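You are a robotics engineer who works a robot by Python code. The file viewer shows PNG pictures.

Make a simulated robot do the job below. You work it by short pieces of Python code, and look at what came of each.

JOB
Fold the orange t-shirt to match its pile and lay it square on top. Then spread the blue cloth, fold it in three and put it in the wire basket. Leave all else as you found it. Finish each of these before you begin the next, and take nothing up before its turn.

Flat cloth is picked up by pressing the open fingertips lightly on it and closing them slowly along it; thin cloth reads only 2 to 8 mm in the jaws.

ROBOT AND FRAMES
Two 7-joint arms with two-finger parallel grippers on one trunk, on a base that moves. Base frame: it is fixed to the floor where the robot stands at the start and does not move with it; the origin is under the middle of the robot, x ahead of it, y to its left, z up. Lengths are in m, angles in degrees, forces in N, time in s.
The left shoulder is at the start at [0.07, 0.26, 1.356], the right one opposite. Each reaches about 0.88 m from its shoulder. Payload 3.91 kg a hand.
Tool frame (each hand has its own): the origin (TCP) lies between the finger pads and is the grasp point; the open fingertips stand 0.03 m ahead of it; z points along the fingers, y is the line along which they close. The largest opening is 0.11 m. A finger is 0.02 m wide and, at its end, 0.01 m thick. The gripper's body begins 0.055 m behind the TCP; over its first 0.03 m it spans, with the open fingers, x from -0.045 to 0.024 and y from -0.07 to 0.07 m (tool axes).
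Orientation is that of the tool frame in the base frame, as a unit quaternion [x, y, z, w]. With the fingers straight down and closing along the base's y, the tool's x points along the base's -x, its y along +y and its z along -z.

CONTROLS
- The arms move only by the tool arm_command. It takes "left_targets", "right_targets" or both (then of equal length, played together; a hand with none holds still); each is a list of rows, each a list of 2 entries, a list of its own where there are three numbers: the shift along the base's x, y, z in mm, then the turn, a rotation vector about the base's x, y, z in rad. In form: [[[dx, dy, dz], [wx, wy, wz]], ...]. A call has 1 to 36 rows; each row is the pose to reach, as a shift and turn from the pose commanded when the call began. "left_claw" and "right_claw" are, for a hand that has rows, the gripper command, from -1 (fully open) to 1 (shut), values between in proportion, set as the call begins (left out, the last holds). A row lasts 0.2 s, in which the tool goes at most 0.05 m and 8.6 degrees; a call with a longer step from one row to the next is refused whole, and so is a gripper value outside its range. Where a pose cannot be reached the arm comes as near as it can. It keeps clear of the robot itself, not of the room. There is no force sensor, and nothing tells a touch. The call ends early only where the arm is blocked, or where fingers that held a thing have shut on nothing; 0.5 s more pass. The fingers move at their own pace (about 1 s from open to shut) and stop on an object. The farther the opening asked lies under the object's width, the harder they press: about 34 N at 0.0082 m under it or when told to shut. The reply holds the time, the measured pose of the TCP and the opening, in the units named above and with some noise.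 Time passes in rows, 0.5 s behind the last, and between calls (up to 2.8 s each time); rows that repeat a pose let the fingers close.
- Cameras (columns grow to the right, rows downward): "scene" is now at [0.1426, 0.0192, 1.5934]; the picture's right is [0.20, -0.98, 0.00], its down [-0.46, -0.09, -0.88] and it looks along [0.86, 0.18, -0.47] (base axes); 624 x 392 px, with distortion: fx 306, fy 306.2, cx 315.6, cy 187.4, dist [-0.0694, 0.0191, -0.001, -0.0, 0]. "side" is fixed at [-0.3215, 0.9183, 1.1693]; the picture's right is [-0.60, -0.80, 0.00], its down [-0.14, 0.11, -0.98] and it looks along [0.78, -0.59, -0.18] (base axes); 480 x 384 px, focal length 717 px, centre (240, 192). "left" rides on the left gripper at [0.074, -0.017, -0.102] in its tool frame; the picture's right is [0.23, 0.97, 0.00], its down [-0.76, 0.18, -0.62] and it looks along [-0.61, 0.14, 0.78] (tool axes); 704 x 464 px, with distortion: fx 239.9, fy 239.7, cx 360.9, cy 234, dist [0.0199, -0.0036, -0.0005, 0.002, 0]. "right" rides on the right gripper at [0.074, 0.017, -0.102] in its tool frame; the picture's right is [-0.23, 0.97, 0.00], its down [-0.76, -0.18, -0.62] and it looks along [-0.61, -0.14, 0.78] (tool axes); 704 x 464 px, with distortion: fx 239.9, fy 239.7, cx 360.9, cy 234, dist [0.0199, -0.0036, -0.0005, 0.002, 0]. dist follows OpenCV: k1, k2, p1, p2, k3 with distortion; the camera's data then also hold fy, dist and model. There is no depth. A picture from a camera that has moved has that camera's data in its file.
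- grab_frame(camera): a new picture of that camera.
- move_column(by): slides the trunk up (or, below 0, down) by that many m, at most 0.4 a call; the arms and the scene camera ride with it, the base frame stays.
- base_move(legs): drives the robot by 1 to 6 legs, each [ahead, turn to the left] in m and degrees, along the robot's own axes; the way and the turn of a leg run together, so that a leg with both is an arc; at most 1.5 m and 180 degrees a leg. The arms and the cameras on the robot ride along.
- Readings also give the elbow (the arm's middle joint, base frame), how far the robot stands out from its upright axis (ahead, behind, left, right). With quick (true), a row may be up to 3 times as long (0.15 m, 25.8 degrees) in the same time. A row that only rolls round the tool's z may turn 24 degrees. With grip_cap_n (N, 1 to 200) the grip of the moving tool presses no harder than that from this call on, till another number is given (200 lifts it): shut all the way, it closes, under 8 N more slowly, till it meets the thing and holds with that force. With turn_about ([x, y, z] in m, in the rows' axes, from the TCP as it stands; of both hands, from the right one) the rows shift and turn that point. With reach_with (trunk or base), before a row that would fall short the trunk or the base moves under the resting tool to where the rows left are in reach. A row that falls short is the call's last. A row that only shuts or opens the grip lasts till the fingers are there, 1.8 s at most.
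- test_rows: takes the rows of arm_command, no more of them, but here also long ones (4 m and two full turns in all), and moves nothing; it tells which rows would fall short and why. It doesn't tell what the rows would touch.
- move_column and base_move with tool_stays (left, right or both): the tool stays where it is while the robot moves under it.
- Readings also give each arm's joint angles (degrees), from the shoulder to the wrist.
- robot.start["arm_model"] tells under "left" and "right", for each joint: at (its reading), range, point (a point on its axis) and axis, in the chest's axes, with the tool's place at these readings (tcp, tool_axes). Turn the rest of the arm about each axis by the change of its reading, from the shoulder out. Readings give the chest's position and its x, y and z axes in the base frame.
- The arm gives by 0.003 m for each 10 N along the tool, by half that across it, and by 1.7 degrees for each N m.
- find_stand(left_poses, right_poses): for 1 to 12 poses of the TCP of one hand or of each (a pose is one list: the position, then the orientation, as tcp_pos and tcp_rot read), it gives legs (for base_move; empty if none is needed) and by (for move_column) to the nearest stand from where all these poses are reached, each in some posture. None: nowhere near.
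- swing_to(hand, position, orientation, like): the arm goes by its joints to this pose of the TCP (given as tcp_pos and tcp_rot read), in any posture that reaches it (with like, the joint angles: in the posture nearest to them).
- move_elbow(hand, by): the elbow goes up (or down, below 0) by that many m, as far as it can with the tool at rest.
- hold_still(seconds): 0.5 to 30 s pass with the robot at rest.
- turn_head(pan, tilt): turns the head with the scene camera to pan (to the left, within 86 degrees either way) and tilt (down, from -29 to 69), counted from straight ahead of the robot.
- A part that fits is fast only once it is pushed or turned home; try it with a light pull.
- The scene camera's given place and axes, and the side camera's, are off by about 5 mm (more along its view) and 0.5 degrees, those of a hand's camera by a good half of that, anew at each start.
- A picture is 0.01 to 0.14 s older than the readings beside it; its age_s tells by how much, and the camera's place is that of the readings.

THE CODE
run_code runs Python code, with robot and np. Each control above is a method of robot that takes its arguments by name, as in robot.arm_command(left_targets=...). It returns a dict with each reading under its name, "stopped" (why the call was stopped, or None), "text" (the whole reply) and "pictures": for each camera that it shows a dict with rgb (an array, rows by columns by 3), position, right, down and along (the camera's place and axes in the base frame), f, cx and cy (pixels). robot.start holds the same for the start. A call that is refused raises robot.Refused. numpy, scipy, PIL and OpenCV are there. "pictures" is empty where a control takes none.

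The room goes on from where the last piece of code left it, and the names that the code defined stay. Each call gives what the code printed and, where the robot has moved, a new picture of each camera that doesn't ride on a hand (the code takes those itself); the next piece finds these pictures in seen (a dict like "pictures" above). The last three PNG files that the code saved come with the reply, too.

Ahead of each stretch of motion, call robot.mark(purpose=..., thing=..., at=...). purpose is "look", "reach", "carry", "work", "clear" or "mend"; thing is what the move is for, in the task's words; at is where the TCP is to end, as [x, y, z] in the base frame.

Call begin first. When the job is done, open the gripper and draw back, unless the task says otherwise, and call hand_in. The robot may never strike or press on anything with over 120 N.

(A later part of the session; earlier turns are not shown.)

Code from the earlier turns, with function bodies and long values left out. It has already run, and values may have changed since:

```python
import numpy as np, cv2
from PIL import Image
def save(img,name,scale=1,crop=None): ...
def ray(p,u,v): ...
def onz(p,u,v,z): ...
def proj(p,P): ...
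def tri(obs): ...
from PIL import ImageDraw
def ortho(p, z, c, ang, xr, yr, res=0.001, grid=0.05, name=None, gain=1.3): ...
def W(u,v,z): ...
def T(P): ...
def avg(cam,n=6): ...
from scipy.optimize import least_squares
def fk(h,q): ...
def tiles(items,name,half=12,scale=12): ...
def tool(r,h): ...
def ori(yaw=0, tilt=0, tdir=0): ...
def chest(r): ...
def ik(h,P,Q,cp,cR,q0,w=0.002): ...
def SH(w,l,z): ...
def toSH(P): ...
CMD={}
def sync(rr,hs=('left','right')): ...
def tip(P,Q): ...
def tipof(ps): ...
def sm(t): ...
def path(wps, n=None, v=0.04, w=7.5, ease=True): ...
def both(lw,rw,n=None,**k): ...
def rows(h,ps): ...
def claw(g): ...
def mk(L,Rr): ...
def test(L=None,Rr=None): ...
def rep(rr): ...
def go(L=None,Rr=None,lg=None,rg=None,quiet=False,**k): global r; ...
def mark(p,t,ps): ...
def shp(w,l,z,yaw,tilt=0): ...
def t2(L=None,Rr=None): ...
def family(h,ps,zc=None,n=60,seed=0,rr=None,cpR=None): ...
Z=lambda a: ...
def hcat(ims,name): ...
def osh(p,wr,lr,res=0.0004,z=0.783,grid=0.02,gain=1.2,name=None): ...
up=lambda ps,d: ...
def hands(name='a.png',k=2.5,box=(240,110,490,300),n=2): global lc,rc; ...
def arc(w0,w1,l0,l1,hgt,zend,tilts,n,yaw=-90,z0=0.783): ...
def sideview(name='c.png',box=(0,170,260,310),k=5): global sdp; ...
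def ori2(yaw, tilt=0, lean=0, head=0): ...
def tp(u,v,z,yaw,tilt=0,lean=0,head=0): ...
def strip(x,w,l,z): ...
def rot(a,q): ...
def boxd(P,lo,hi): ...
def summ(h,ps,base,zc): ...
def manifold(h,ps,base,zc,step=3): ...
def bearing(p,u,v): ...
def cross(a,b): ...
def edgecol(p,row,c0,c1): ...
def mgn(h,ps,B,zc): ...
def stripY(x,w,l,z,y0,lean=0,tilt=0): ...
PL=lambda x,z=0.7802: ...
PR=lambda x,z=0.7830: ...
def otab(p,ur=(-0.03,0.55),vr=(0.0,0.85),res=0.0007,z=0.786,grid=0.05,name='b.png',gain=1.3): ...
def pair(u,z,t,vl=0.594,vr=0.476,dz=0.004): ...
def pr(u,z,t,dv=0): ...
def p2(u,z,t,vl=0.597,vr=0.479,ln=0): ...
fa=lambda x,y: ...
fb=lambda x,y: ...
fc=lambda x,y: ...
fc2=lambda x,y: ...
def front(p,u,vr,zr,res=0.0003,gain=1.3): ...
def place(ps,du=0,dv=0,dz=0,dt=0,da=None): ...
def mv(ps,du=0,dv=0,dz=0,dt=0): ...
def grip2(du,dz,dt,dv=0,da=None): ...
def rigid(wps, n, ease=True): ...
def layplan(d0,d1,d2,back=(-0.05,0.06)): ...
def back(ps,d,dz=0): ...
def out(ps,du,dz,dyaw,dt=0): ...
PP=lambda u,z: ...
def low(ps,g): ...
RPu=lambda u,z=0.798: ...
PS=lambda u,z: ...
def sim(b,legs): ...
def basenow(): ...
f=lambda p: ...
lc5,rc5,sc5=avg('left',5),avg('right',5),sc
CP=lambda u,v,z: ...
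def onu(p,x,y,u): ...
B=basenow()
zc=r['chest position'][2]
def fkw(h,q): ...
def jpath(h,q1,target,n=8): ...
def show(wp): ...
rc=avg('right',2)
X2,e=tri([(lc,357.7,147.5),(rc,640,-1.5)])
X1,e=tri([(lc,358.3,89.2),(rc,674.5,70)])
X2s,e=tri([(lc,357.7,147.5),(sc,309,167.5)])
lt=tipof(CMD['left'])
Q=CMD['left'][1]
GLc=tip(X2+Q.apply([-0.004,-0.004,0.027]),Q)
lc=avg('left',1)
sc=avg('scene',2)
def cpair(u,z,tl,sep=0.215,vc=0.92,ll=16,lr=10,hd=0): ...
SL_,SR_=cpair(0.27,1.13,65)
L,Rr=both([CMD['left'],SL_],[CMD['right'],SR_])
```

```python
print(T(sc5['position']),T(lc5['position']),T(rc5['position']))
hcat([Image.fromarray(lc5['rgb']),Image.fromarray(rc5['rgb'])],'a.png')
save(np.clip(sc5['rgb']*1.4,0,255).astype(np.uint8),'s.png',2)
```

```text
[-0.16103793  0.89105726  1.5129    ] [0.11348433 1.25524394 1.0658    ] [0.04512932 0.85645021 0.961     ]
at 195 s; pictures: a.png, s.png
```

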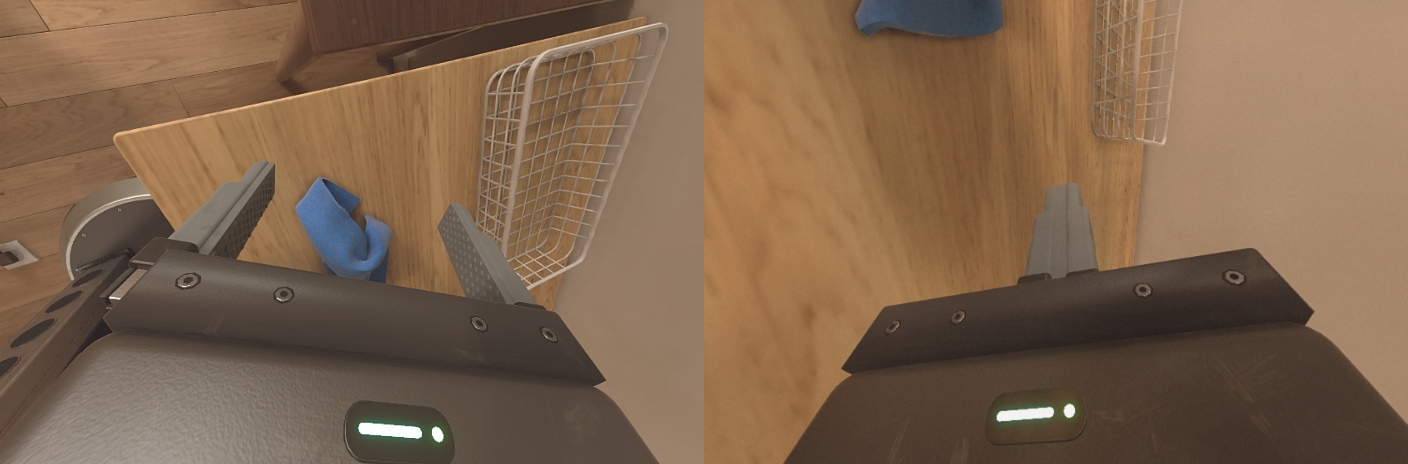

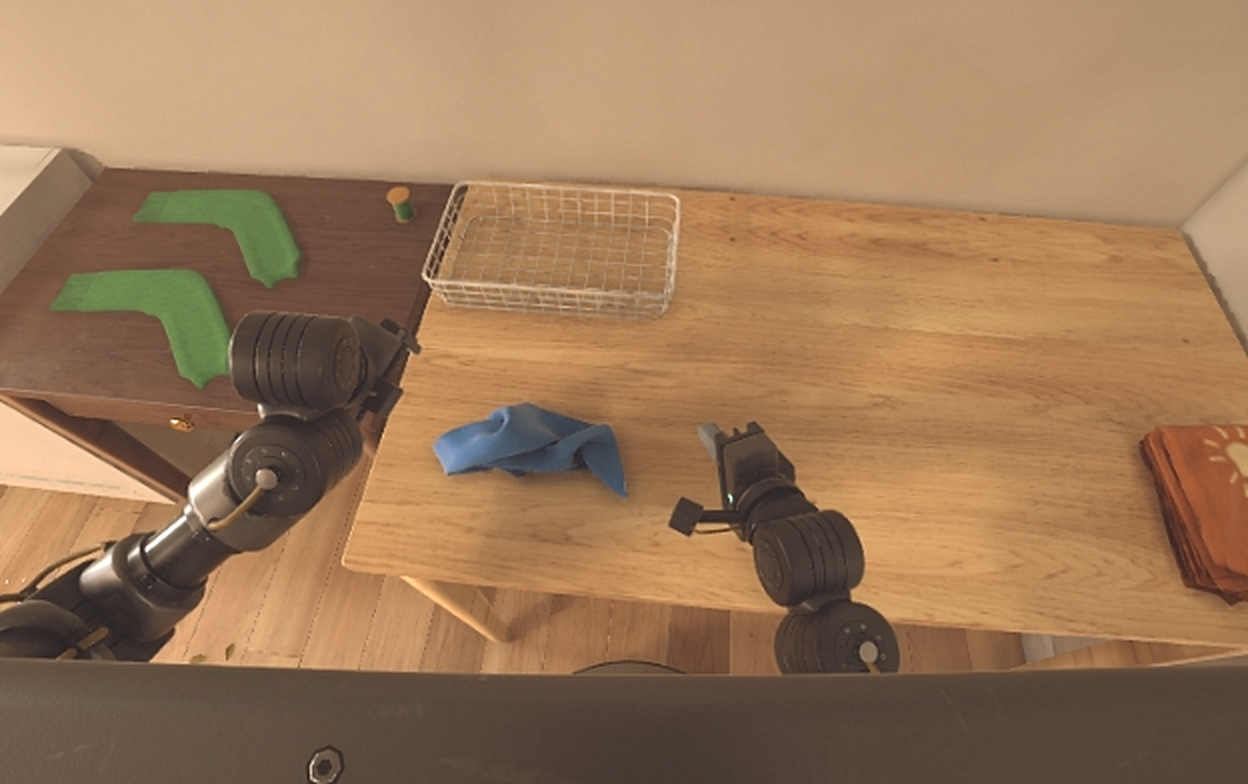

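```python
obs={'near':[(sc5,225,141.8),(sc5,320,147.6),(lc5,528,90),(lc5,513,220)],
'far':[(sc5,240,91.8),(sc5,325,96),(lc5,660,50),(lc5,592,240)],
'left':[(sc5,214,130),(sc5,226,98),(lc5,560,49),(lc5,645,27)],
'right':[(sc5,339,105),(sc5,336.7,138)]}
def f(x):
    u0,u1,v0,v1,h,a=x;e=[]
    for k,l in obs.items():
        for p,px,py in l:
            t=T(onz(p,px,py,h));t=Z(-a).apply(t-[0.49,1.07,0])+[0.49,1.07,0]
            e.append({'near':t[0]-u0,'far':t[0]-u1,'left':t[1]-v1,'right':t[1]-v0}[k])
    return np.array(e)
o=least_squares(f,[0.38,0.6,0.89,1.25,0.85,0]);print(o.x.round(3),f(o.x).round(3));BK=o.x
def drawbk(p,k,crop):
    im=Image.fromarray(np.clip(p['rgb']*1.2,0,255).astype(np.uint8)).resize((p['rgb'].shape[1]*k,p['rgb'].shape[0]*k),Image.LANCZOS);D=ImageDraw.Draw(im)
    u0,u1,v0,v1,h,a=BK
    for z,i,c in((h,0,'red'),(0.783,0.012,'cyan')):
        cs=np.array([(u0+i,v0+i,z),(u0+i,v1-i,z),(u1-i,v1-i,z),(u1-i,v0+i,z),(u0+i,v0+i,z)]);cs=Z(a).apply(cs-[0.49,1.07,0])+[0.49,1.07,0]
        pts=np.concatenate([np.linspace(cs[j],cs[j+1],12) for j in range(4)]);uv=(proj(p,np.array([W(*x) for x in pts]))+.5)*k;D.line([tuple(x) for x in uv],fill=c)
    return im.crop(tuple(np.array(crop)*k))
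hcat([drawbk(sc5,5,(200,60,355,200)),drawbk(lc5,2,(440,0,704,350))],'a.png')
```

```text
[0.372 0.575 0.885 1.241 0.866 0.578] [-0.004 -0.004  0.001  0.008 -0.002 -0.001 -0.     0.004 -0.006 -0.008
  0.007  0.007 -0.001  0.001]
at 195 s; pictures: a.png
```

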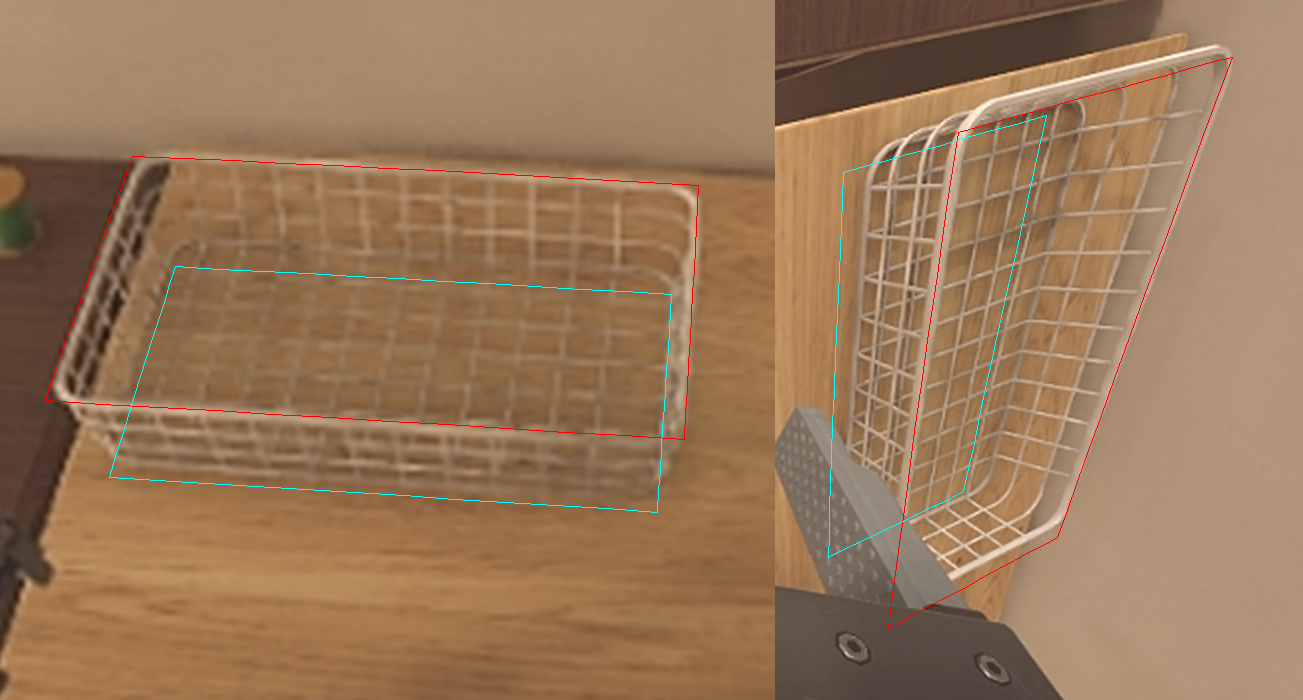

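```python
def seq(ws,n,**k):
    P_=[cpair(*w[:3],**{**k,**(w[3] if len(w)>3 else {})}) for w in ws];return both([CMD['left']]+[a for a,b in P_],[CMD['right']]+[b for a,b in P_],n)
z0=dict(ll=0,lr=0)
ws=[(0.26,1.13,72),(0.30,1.04,58),(0.17,0.88,48),(0.05,0.797,42),(0.0,0.84,40),(0.15,0.86,15,z0),(0.28,0.785,0,z0),(0.22,0.86,15,z0),(0.12,0.80,35,z0),(0.05,0.785,0,z0),(0.12,0.86,-15,z0),(0.2,0.81,-30,z0)]
for vc,lr,hd in ((0.92,22,0),(0.90,22,0),(0.92,18,4)):
    L,Rr=seq(ws,36,vc=vc,lr=lr,hd=hd);print(vc,lr,hd);o=t2(L,Rr)
for w in ws[5:]:
    l,rr=cpair(*w[:3],vc=0.92,**z0);print(w[:3],'\n L',summ('left',l,B,zc),'\n R',summ('right',rr,B,zc))
```

```text
0.92 22 0
left hand would fall short: row 21, 22, 23, 24, 25, 26, 27, 28, 29, 30, 31, 32, 33, 34, 35, 36 (row 21: the arm can't take that pose from this posture; short by 0.055 m and 10.0 degrees; the last pose is in reach with the trunk moved by -0.05 m; with reach_with the robot looks for a place from which the rows are in reach)
right hand would fall short: row 21, 22, 23, 24, 25, 26, 27, 28, 29, 30, 31, 32, 33, 34, 35, 36 (row 21: the arm would meet the robot's body; short by 0.04 m and 9.0 degrees; another posture of the arm reaches the last pose; with reach_with the robot looks for a place from wh
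0.9 22 0
left hand would fall short: row 21, 22, 23, 24, 25, 26, 27, 28, 29, 30, 31, 32, 33, 34, 35, 36 (row 21: the arm would meet the robot's body; short by 0.055 m and 10.0 degrees; the last pose is in reach with the trunk moved by -0.05 m; with reach_with the robot looks for a place from which the rows are in reach)
right hand would fall short: row 21, 22, 23, 24, 25, 26, 27, 28, 29, 30, 31, 32, 33, 34, 35, 36 (row 21: the arm would meet the robot's body; short by 0.036 m and 8.0 degrees; another posture of the arm reaches the last pose; with reach_with the robot looks for a place from which the ro
0.92 18 4
left hand would fall short: row 21, 22, 23, 24, 25, 26, 27, 28, 29, 30, 31, 32, 33, 34, 35, 36 (row 21: the arm would meet the robot's body; short by 0.043 m and 8.0 degrees; another posture of the arm reaches the last pose; with reach_with the robot looks for a place from which the rows are in reach)
right hand would fall short: row 21, 22, 23, 24, 25, 26, 27, 28, 29, 30, 31, 32, 33, 34, 35, 36 (row 21: the arm would meet the robot's body; short by 0.05 m and 10.0 degrees; another posture of the arm reaches the last pose; with reach_with the robot looks for a place from which the rows are in 
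(0.15, 0.86, 15) 
 L  dn m9 c9 [8, 4, -32, 115, 3, -106, -66] vmin1.12; out m22 c70 [84, 11, -122, 112, -62, -32, 93] vmin1.16; 
 R  out m20 c61 [86, 6, -126, 115, -63, -32, 113] vmin0.61;
(0.28, 0.785, 0) 
 L  dn m14 c14 [30, -9, -11, 63, -25, -95, -57] vmin1.06; out m23 c46 [74, 1, -116, 53, -59, 2, 51] vmin1.13; 
 R  dn m16 c21 [25, -6, -20, 72, 21, -98, -84] vmin0.63; out m26 c60 [76, 7, -120, 65, -56, 0, 68] vmin0.63;
(0.22, 0.86, 15) 
 L  dn m12 c15 [15, -2, -25, 102, -1, -102, -69] vmin1.09; out m25 c72 [84, 12, -118, 98, -59, -25, 79] vmin1.17; 
 R  dn m9 c10 [17, 7, -39, 106, 21, -105, -66] vmin0.59; out m23 c71 [85, 11, -122, 103, -60, -26, 96] vmin0.58;
(0.12, 0.8, 35) 
 L  dn m22 c38 [-9, 0, -41, 113, 60, -62, -120] vmin1.04; out m30 c44 [44, 25, -94, 113, -52, -81, 51] vmin1.12; 
 R  dn m21 c22 [28, 24, -77, 114, -46, -93, 39] vmin0.51; out m22 c16 [32, 26, -86, 115, -29, -92, 30] vmin0.51;
(0.05, 0.785, 0) 
 L  dn m7 c7 [-4, 1, -26, 112, -3, -108, -66] vmin1.11; out m23 c69 [73, 11, -124, 109, -60, -28, 90] vmin1.17; 
 R  dn m5 c6 [5, 12, -55, 112, 38, -109, -66] vmin0.57; out m20 c64 [70, 9, -121, 111, -64, -30, 105] vmin0.60;
(0.12, 0.86, -15) 
 L  out m22 c67 [85, 9, -121, 95, -62, 7, 79] vmin1.16; 
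 R  out m25 c72 [86, 12, -122, 101, -58, 5, 93] vmin0.58;
(0.2, 0.81, -30) 
 L  dn m2 c3 [49, -18, -27, 18, 70, -112, -141] vmin1.03; 
 R  dn m2 c16 [78, -20, 143, 48, 66, 40, 156] vmin0.77; out m17 c41 [76, -2, -130, 48, -66, 40, 58] vmin0.70;
at 195 s; pictures: scene, side
```

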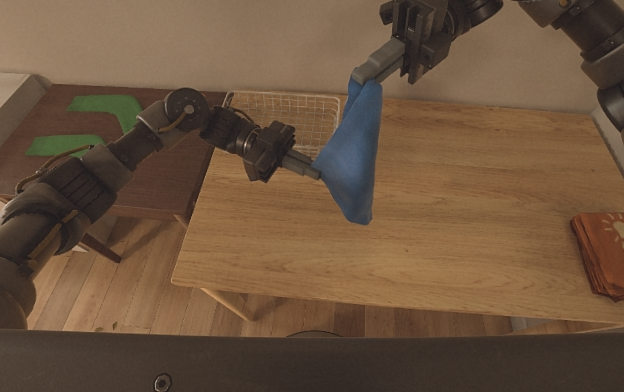

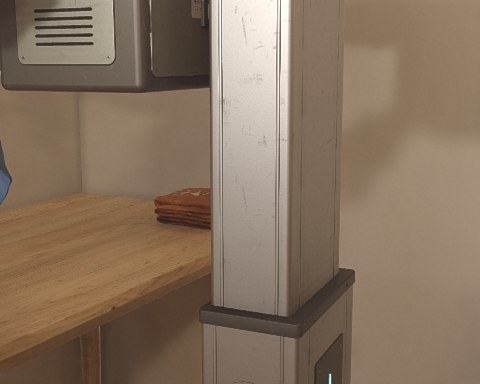

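```python
def t3_(L,Rr):
    o=robot.test_rows(**mk(L,Rr))
    for l in o['text'].split('\n'):
        i=l.find('(');print('  ',l[:40],'...',l[i:i+110] if i>0 else '')
    return 'every row' in o['text']
for tA,tB,tC,tD,lr in ((50,40,30,25,16),(45,35,25,20,16),(55,45,35,28,22)):
    ws=[(0.27,1.11,tA),(0.30,1.04,tB),(0.17,0.88,tC),(0.05,0.797,tD),(0.02,0.84,tD-5),(0.15,0.86,5,z0),(0.28,0.785,0,z0),(0.22,0.86,15,z0),(0.12,0.80,28,z0),(0.05,0.785,0,z0),(0.12,0.86,-10,z0),(0.2,0.81,-20,z0)]
    L,Rr=seq(ws,36,vc=0.92,lr=lr,hd=3);print(tA,lr);t3_(L,Rr)
    l,rr=cpair(*ws[0],vc=0.92,lr=lr,hd=3);print(' L',summ('left',l,B,zc),'\n R',summ('right',rr,B,zc))
```

```text
50 16
   every row is in reach ... 
 L  dn m12 c35 [29, 7, -37, 131, 39, -102, -93] vmin1.19; out m13 c87 [95, 28, -96, 130, -70, -50, 85] vmin1.28; 
 R  dn m9 c25 [34, 18, -47, 134, 44, -103, -81] vmin0.51; out m10 c92 [110, 24, -119, 134, -60, -52, 99] vmin0.53;
45 16
   every row is in reach ... 
 L  dn m6 c7 [24, -11, -14, 129, 8, -108, -90] vmin1.08; out m15 c88 [118, 21, -128, 129, -40, -41, 87] vmin1.29; 
 R none
55 22
   every row is in reach ... 
 L none 
 R  dn m8 c45 [21, 1, -27, 135, 42, -97, -108] vmin0.46; out m8 c74 [102, 34, -115, 135, -43, -59, 72] vmin0.47;
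at 195 s; pictures: scene, side
```

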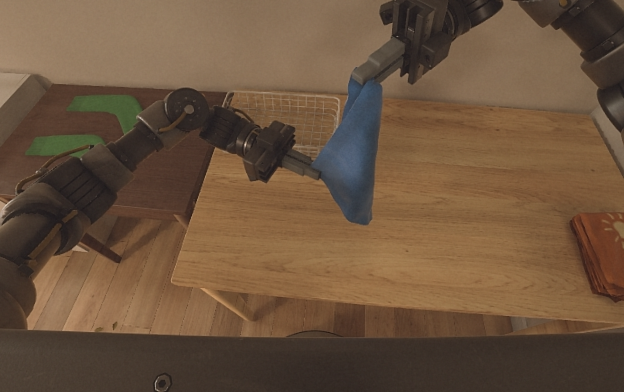

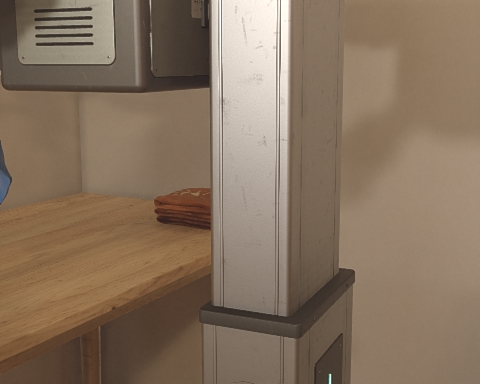

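```python
KW=dict(vc=0.92,lr=16,hd=3)
SL_,SR_=cpair(0.27,1.11,50,**KW)
ml=path([CMD['left'],SL_],2,ease=False)[0];mr=path([CMD['right'],SR_],2,ease=False)[0]
ml=mv(ml,0,0.012,0.015);mr=mv(mr,0,-0.018,0.04)
L,Rr=both([CMD['left'],ml,SL_],[CMD['right'],mr,SR_],24);print([round(float(np.linalg.norm(tipof(a)-tipof(b))),3) for a,b in zip(L,Rr)])
if t3_(L,Rr):
    mark('work','spread the blue cloth',SL_);go(L,Rr)
    sc=avg('scene',2);rc=avg('right',1);lc=avg('left',1)
    hcat([Image.fromarray(np.clip(lc['rgb']*1.3,0,255).astype(np.uint8)),Image.fromarray(np.clip(rc['rgb']*1.4,0,255).astype(np.uint8))],'a.png')
    save(np.clip(sc['rgb']*1.5,0,255).astype(np.uint8),'s.png',4,(180,30,460,260))
```

```text
[0.201, 0.2, 0.198, 0.197, 0.196, 0.195, 0.195, 0.195, 0.196, 0.197, 0.199, 0.201, 0.203, 0.204, 0.205, 0.206, 0.206, 0.207, 0.208, 0.209, 0.211, 0.212, 0.213, 0.215]
   every row is in reach ... 
left tipT [0.2642 1.0277 1.1101] err mm [-0.2  0.3  0.2] deg 0.2 grip 0.0029 q [87.8, 28.7, -86.0, 130.2, -79.6, -49.9, 85.2] elbT [0.09 1.33 1.31]
right tipT [0.2754 0.8124 1.1107] err mm [-0.2 -0.3  0.8] deg 0.2 grip 0.0052 q [93.8, 27.7, -93.9, 133.8, -83.1, -50.8, 99.1] elbT [0.17 0.51 1.34]
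t 200.6 chest z 1.3185 stopped None
at 203 s; pictures: scene, side, a.png, s.png
```

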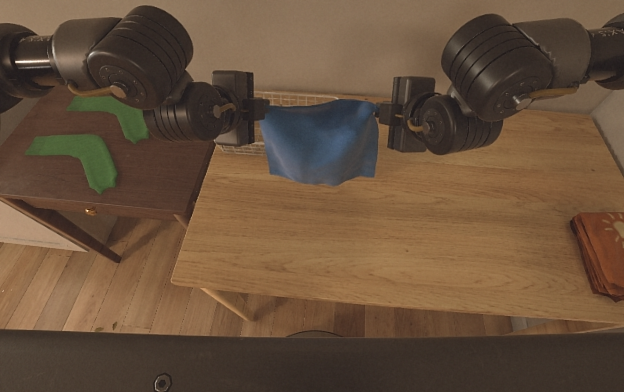

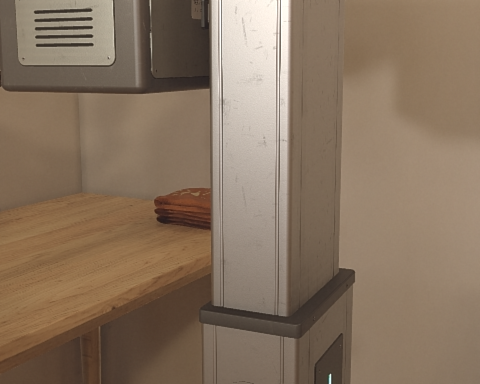

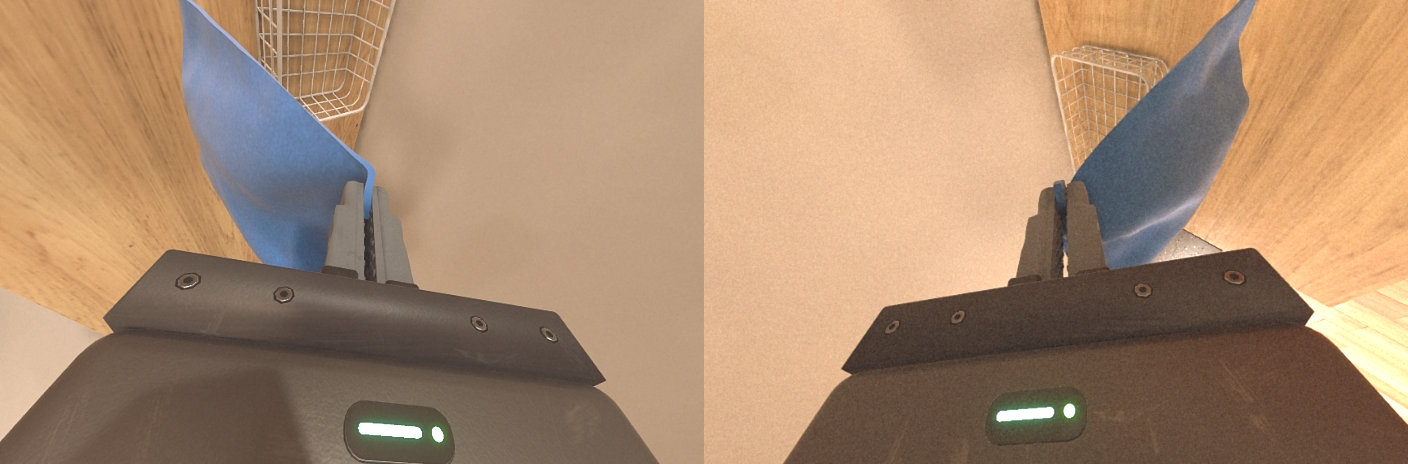

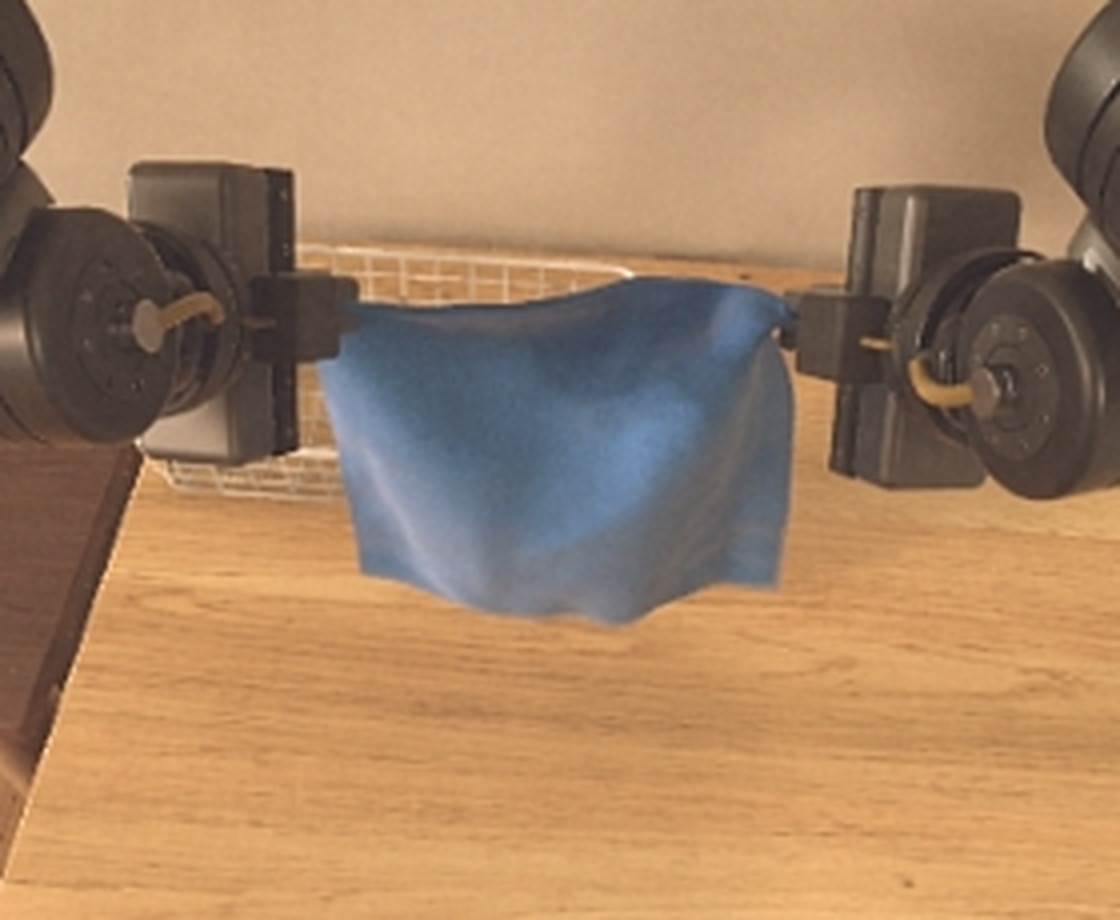

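```python
sc=avg('scene',3);rc=avg('right',2);lc=avg('left',2)
a=Image.fromarray(np.clip(lc['rgb']*1.3,0,255).astype(np.uint8)).crop((150,0,410,280)).resize((780,840),Image.LANCZOS)
b=Image.fromarray(np.clip(rc['rgb']*1.7,0,255).astype(np.uint8)).crop((320,0,580,280)).resize((780,840),Image.LANCZOS)
hcat([a,b],'a.png')
save(np.clip(sc['rgb']*1.5,0,255).astype(np.uint8),'s.png',8,(250,85,395,200))
```

```text
at 203 s; pictures: a.png, s.png
```

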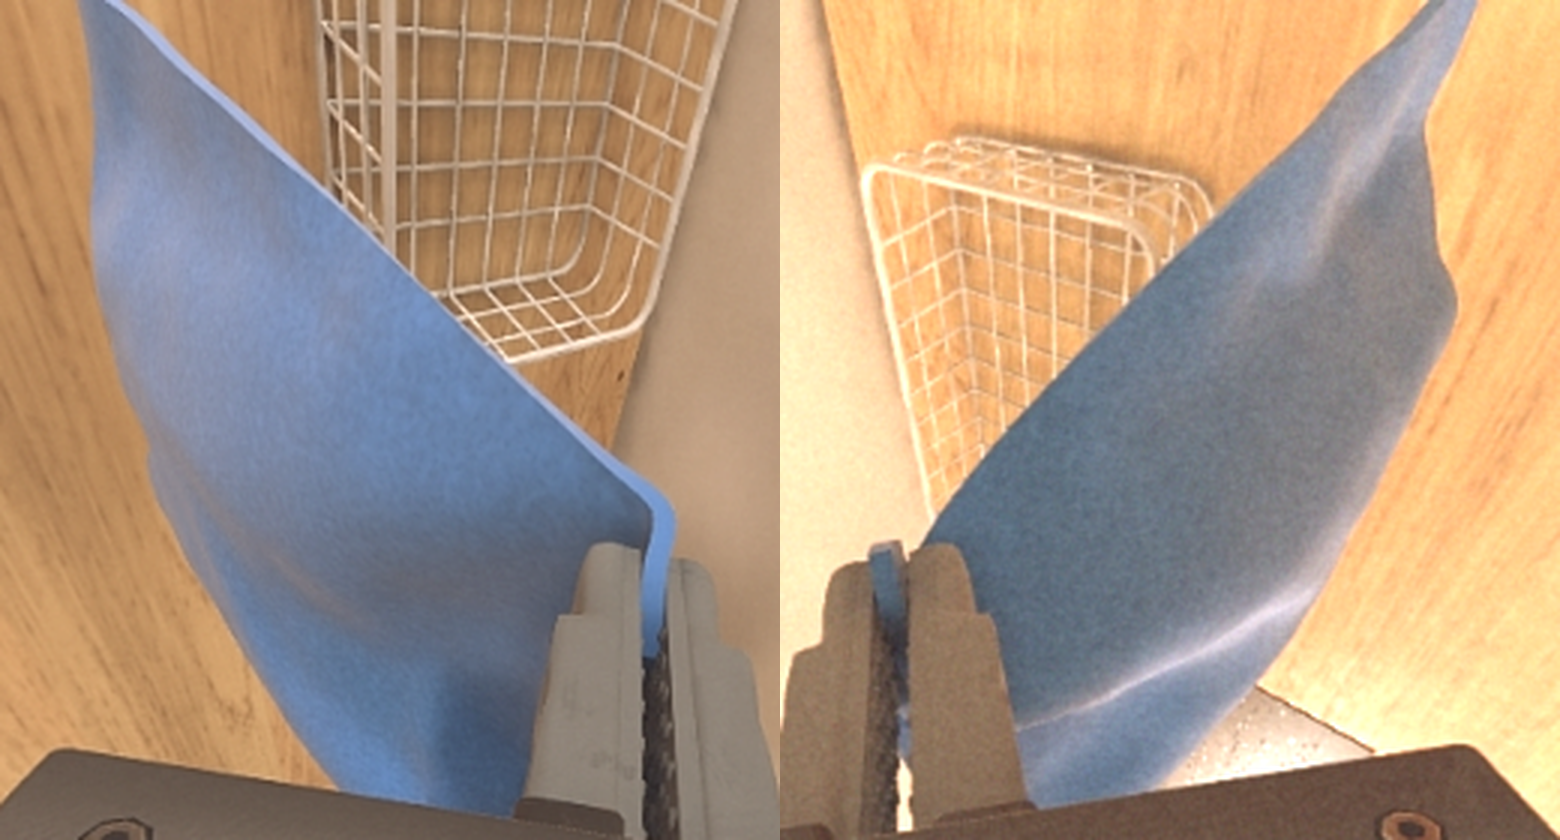

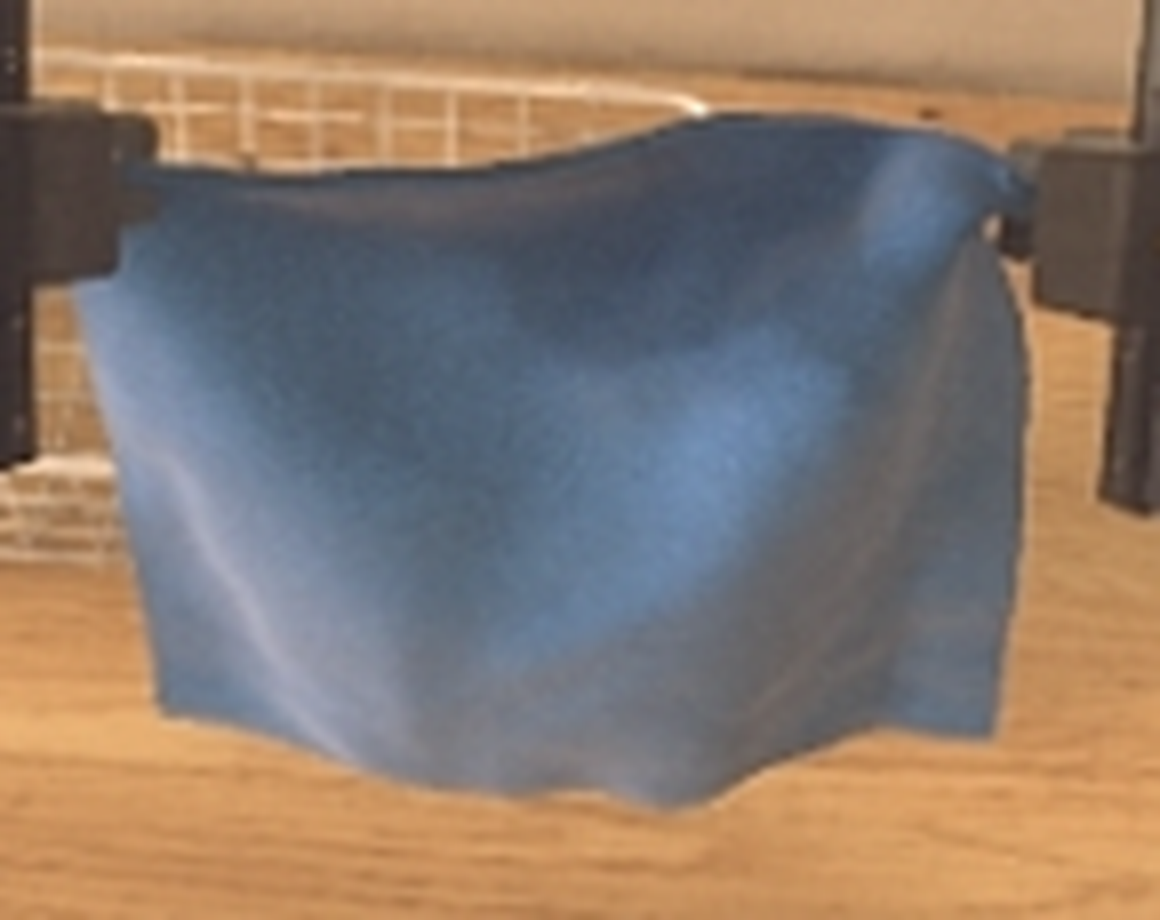

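```python
for nm,o_ in (('L',[(sc,269.5,173.5),(lc,175,-8)]),('R',[(sc,373.8,176.8),(rc,555,-10)]),('bulge',[(sc,333.5,185.5),(rc,545.5,100)])):
    X,e=tri(o_);print(nm,T(X).round(3),e)
for px in ((266,105.5),(290,107),(310,105),(330,101),(345,99),(365,101),(378,108)): print(px,onu(sc,*px,0.275).round(3),onu(sc,*px,0.3).round(3))
```

```text
L [0.277 1.05  0.861] [array([ 0.4, -0.6]), array([-2.8, -2. ])]
R [0.282 0.786 0.876] [array([-0.5, -0.9]), array([ 4.2, -3. ])]
bulge [0.262 0.884 0.849] [array([-0.1, -0.1]), array([ 0.4, -0.2])]
(266, 105.5) [0.275 1.028 1.096] [0.3   1.036 1.072]
(290, 107) [0.275 0.981 1.096] [0.3   0.986 1.072]
(310, 105) [0.275 0.942 1.104] [0.3   0.945 1.081]
(330, 101) [0.275 0.904 1.117] [0.3   0.905 1.095]
(345, 99) [0.275 0.877 1.125] [0.3   0.876 1.102]
(365, 101) [0.275 0.84  1.123] [0.3   0.837 1.101]
(378, 108) [0.275 0.814 1.108] [0.3   0.809 1.085]
at 203 s; pictures: none, as the robot has not moved
```

```python
KW=dict(vc=0.92,lr=16,hd=3,sep=0.238)
ws=[(0.335,1.06,44,dict(sep=0.235)),(0.29,1.015,40),(0.17,0.895,31),(0.085,0.818,27),(0.05,0.80,25)]
L,Rr=seq(ws,24,**KW)
if t3_(L,Rr):
    mark('work','spread the blue cloth',L[-1]);go(L,Rr)
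    sc=avg('scene',3);hands('a.png',2,(180,60,560,300))
    save(np.clip(sc['rgb']*1.5,0,255).astype(np.uint8),'s.png',4,(180,110,460,330))
    otab(sc,(-0.05,0.42),(0.68,1.18),0.0006,0.785,0.05,'b.png')
```

```text
every row is in reach ... 
left tipT [0.0432 1.0388 0.8001] err mm [-0.6 -0.1  0.2] deg 0.1 grip 0.0029 q [38.8, 41.6, -98.5, 124.4, -14.6, -63.9, 19.7] elbT [-0.07  1.39  1.08]
right tipT [0.0557 0.8008 0.8001] err mm [-0.5 -0.3  0.2] deg 0.3 grip 0.0049 q [45.1, 35.8, -109.2, 124.6, -11.1, -70.2, 29.7] elbT [0.05 0.45 1.08]
t 207.8 chest z 1.3193 stopped None
at 208 s; pictures: scene, side, a.png, s.png, b.png
```

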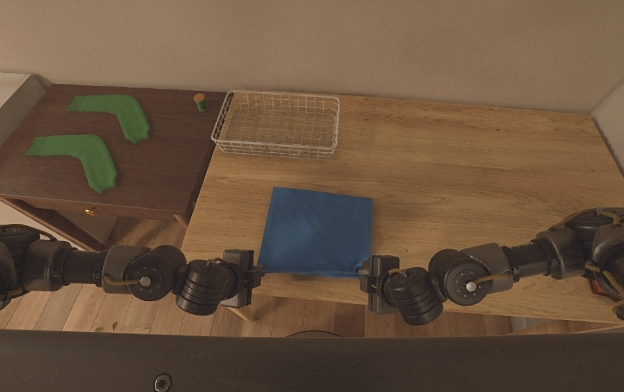

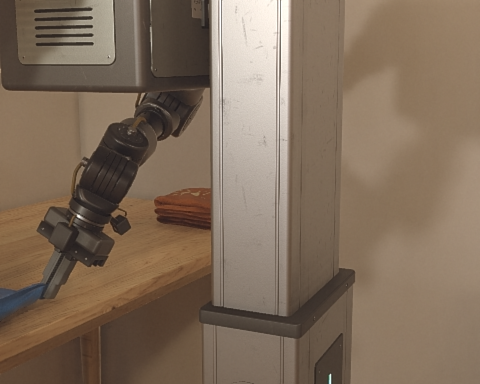

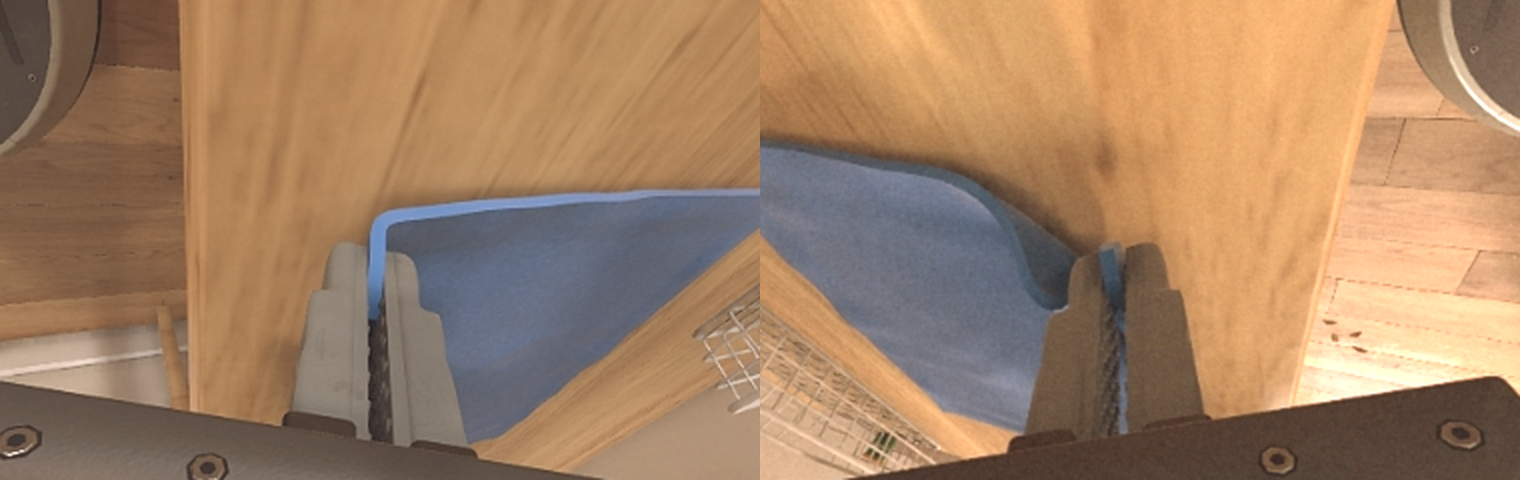

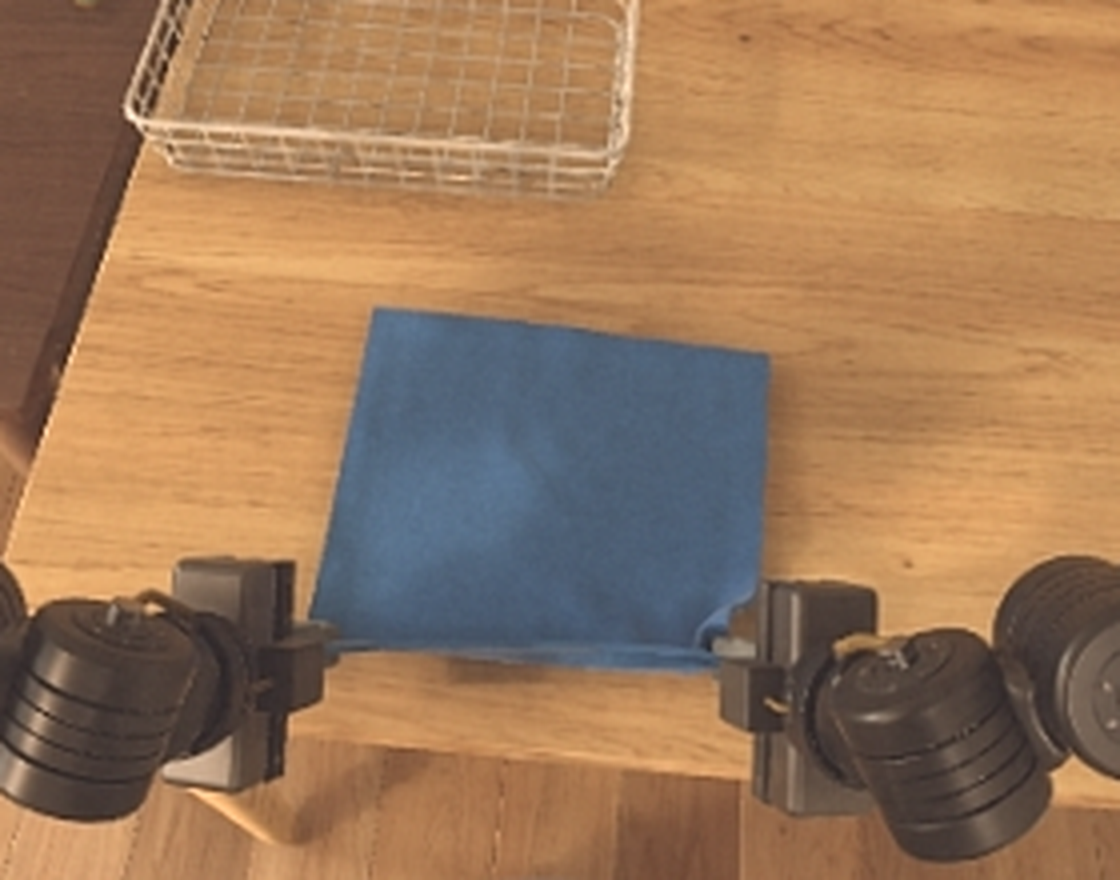

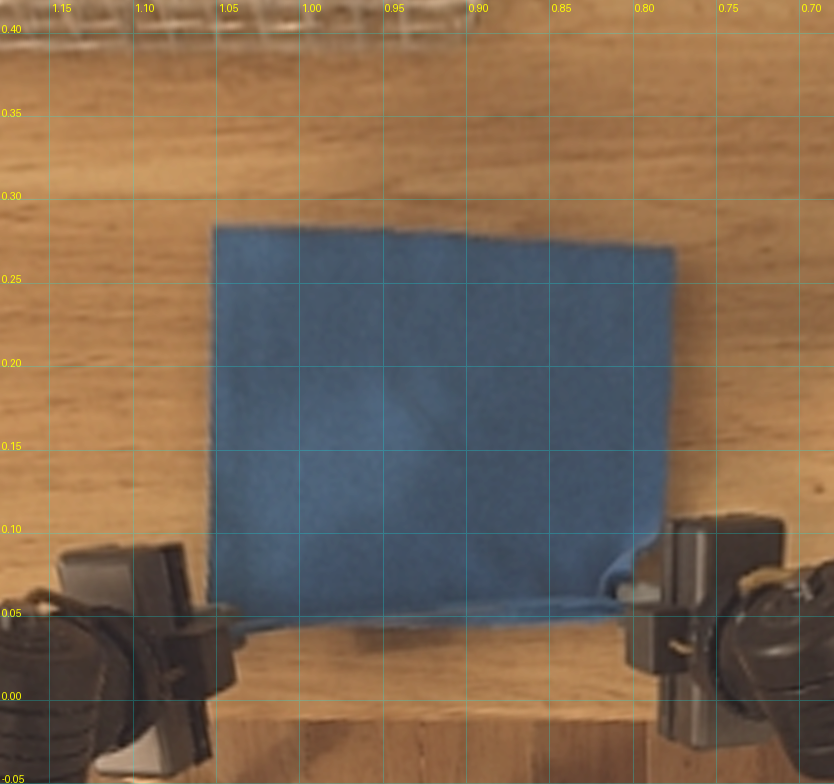

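```python
l0,r0=CMD['left'],CMD['right']
l1,r1=mv(l0,-0.004,0.002,0.003),mv(r0,-0.008,-0.010,0.003)
l2,r2=mv(l0,-0.008,0.035,0.006),mv(r0,-0.016,-0.045,0.006)
l3,r3_=cpair(0.10,0.865,10,sep=0.33,vc=0.915,ll=6,lr=6,hd=0)
La,Ra=both([l0,l1],[r0,r1],4);Lb,Rb=both([l1,l2,mv(l2,0.005,0.015,0.03),l3],[r1,r2,mv(r2,0.005,-0.015,0.03),r3_],11)
if t3_(La+Lb,Ra+Rb):
    mark('clear','blue cloth',l3);go(La+Lb,Ra+Rb,lg=0.036,rg=0.036)
    sc=avg('scene',4);hands('a.png',2,(150,0,560,300))
    otab(sc,(-0.05,0.42),(0.68,1.18),0.0006,0.785,0.05,'b.png')
```

```text
right hand would fall short: row 10 (row ... (row 10: the arm can't take that pose from this posture; short by 0.009 m and 3.0 degrees; another posture of
at 208 s; pictures: scene, side
```

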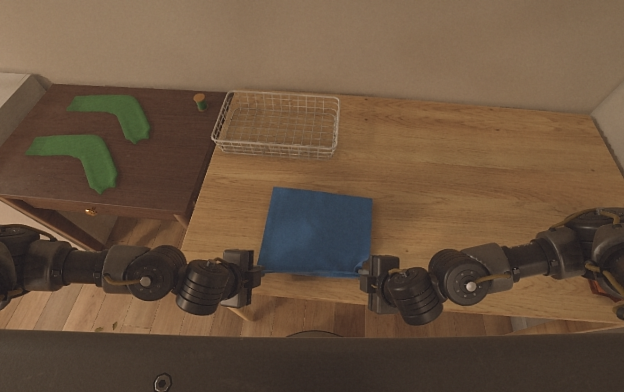

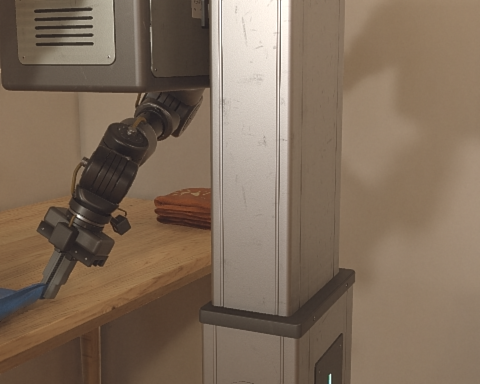

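```python
def reor(ps,yaw,tl,ln,hd=0): return tip(tipof(ps),ori2(yaw,tl,ln,hd))
ok=False
for tl2,ln2,tl3,ln3 in ((18,20,8,18),(14,22,5,20),(20,25,10,22)):
    l2,r2=reor(mv(l0,-0.008,0.035,0.006),-90,tl2+3,ln2-2,3),reor(mv(r0,-0.016,-0.045,0.006),90,tl2+3,-ln2+2,3)
    l2b,r2b=reor(mv(l2,0.008,0.012,0.03),-90,tl2-4,ln2,2),reor(mv(r2,0.008,-0.012,0.03),90,tl2-4,-ln2,2)
    l3,r3_=cpair(0.12,0.865,tl3,sep=0.32,vc=0.915,ll=ln3-6,lr=ln3,hd=0)
    Lb,Rb=both([l1,l2,l2b,l3],[r1,r2,r2b,r3_],11)
    gl,gr=cpair(0.255,0.785,0,sep=0.22,vc=0.915,ll=0,lr=0,hd=-2)
    Lc,Rc=both([l3,up(gl,0.03),gl],[r3_,up(gr,0.03),gr],8)
    ok=t3_(La+Lb+Lc,Ra+Rb+Rc)
    if ok: break
if ok:
    mark('clear','blue cloth',l3);go(La+Lb,Ra+Rb,lg=0.036,rg=0.036)
    sc=avg('scene',4);hands('a.png',2,(150,0,560,300))
    otab(sc,(-0.05,0.42),(0.68,1.18),0.0006,0.785,0.05,'b.png')
```

```text
every row is in reach ... 
left tipT [0.1194 1.0752 0.8655] err mm [-0.6  0.2  0.5] deg 0.2 grip 0.036 q [69.9, 35.3, -99.7, 117.4, -62.8, -28.2, 67.9] elbT [0.05 1.37 1.2 ]
right tipT [0.1196 0.7555 0.8656] err mm [-0.4  0.4  0.5] deg 0.2 grip 0.036 q [76.5, 38.3, -116.2, 124.5, -43.9, -33.2, 75.3] elbT [0.13 0.44 1.23]
t 211.6 chest z 1.3196 stopped None
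at 212 s; pictures: scene, side, a.png, b.png
```

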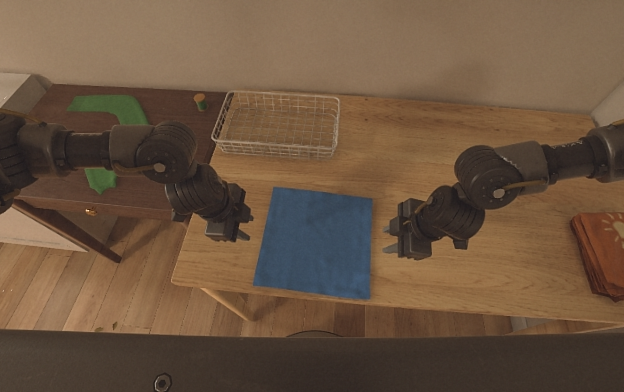

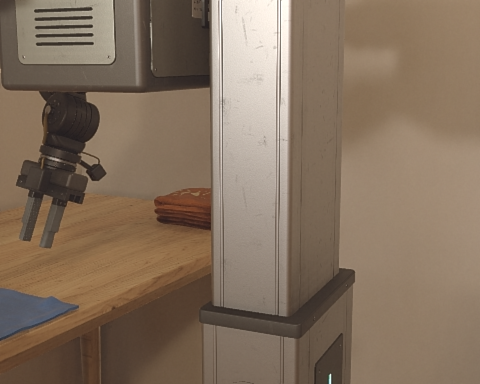

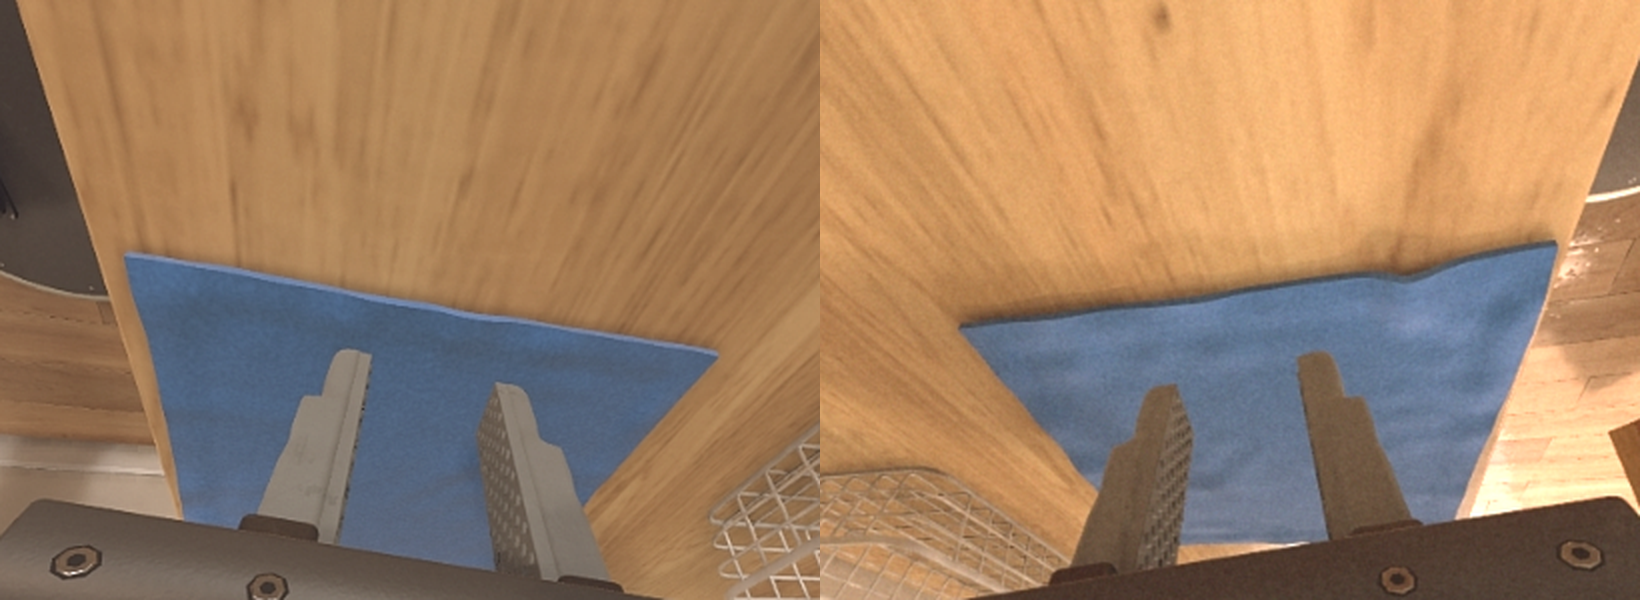

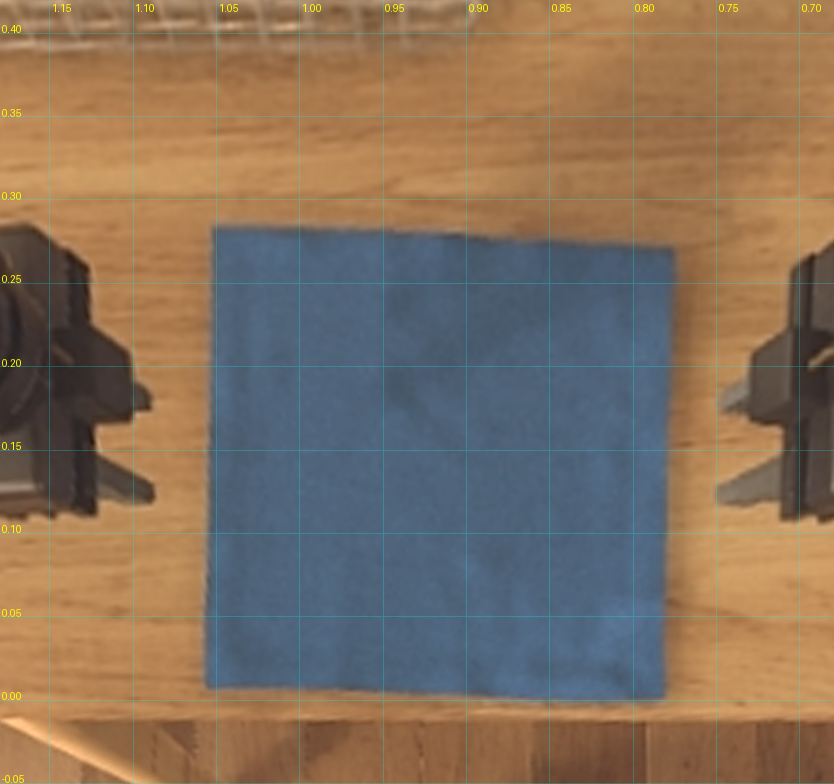

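```python
ZB=0.7845
def hp(p,x,y,k=2,box=(150,0),z=ZB): return T(onz(p,box[0]+x/k-.5,box[1]+y/k-.5,z))
NL,FL_=hp(lc,125,256),hp(lc,718,355);FR_,NR=hp(rc,961-820,327),hp(rc,1556-820,246)
print(NL.round(4),FL_.round(4),FR_.round(4),NR.round(4))
print([round(float(np.linalg.norm(a-b)),4) for a,b in ((NL,FL_),(FL_,FR_),(FR_,NR),(NR,NL))])
otab(lc,(-0.03,0.33),(0.74,1.10),0.0006,ZB,0.05,'a.png');otab(rc,(-0.03,0.33),(0.74,1.10),0.0006,ZB,0.05,'b.png')
hcat([Image.open('a.png'),Image.open('b.png')],'a.png')
import os;os.remove('b.png')
```

```text
[0.0095 1.0565 0.7845] [0.2939 1.0505 0.7845] [0.2762 0.776  0.7845] [0.0066 0.7795 0.7845]
[0.2845, 0.2752, 0.2696, 0.277]
at 212 s; pictures: a.png
```

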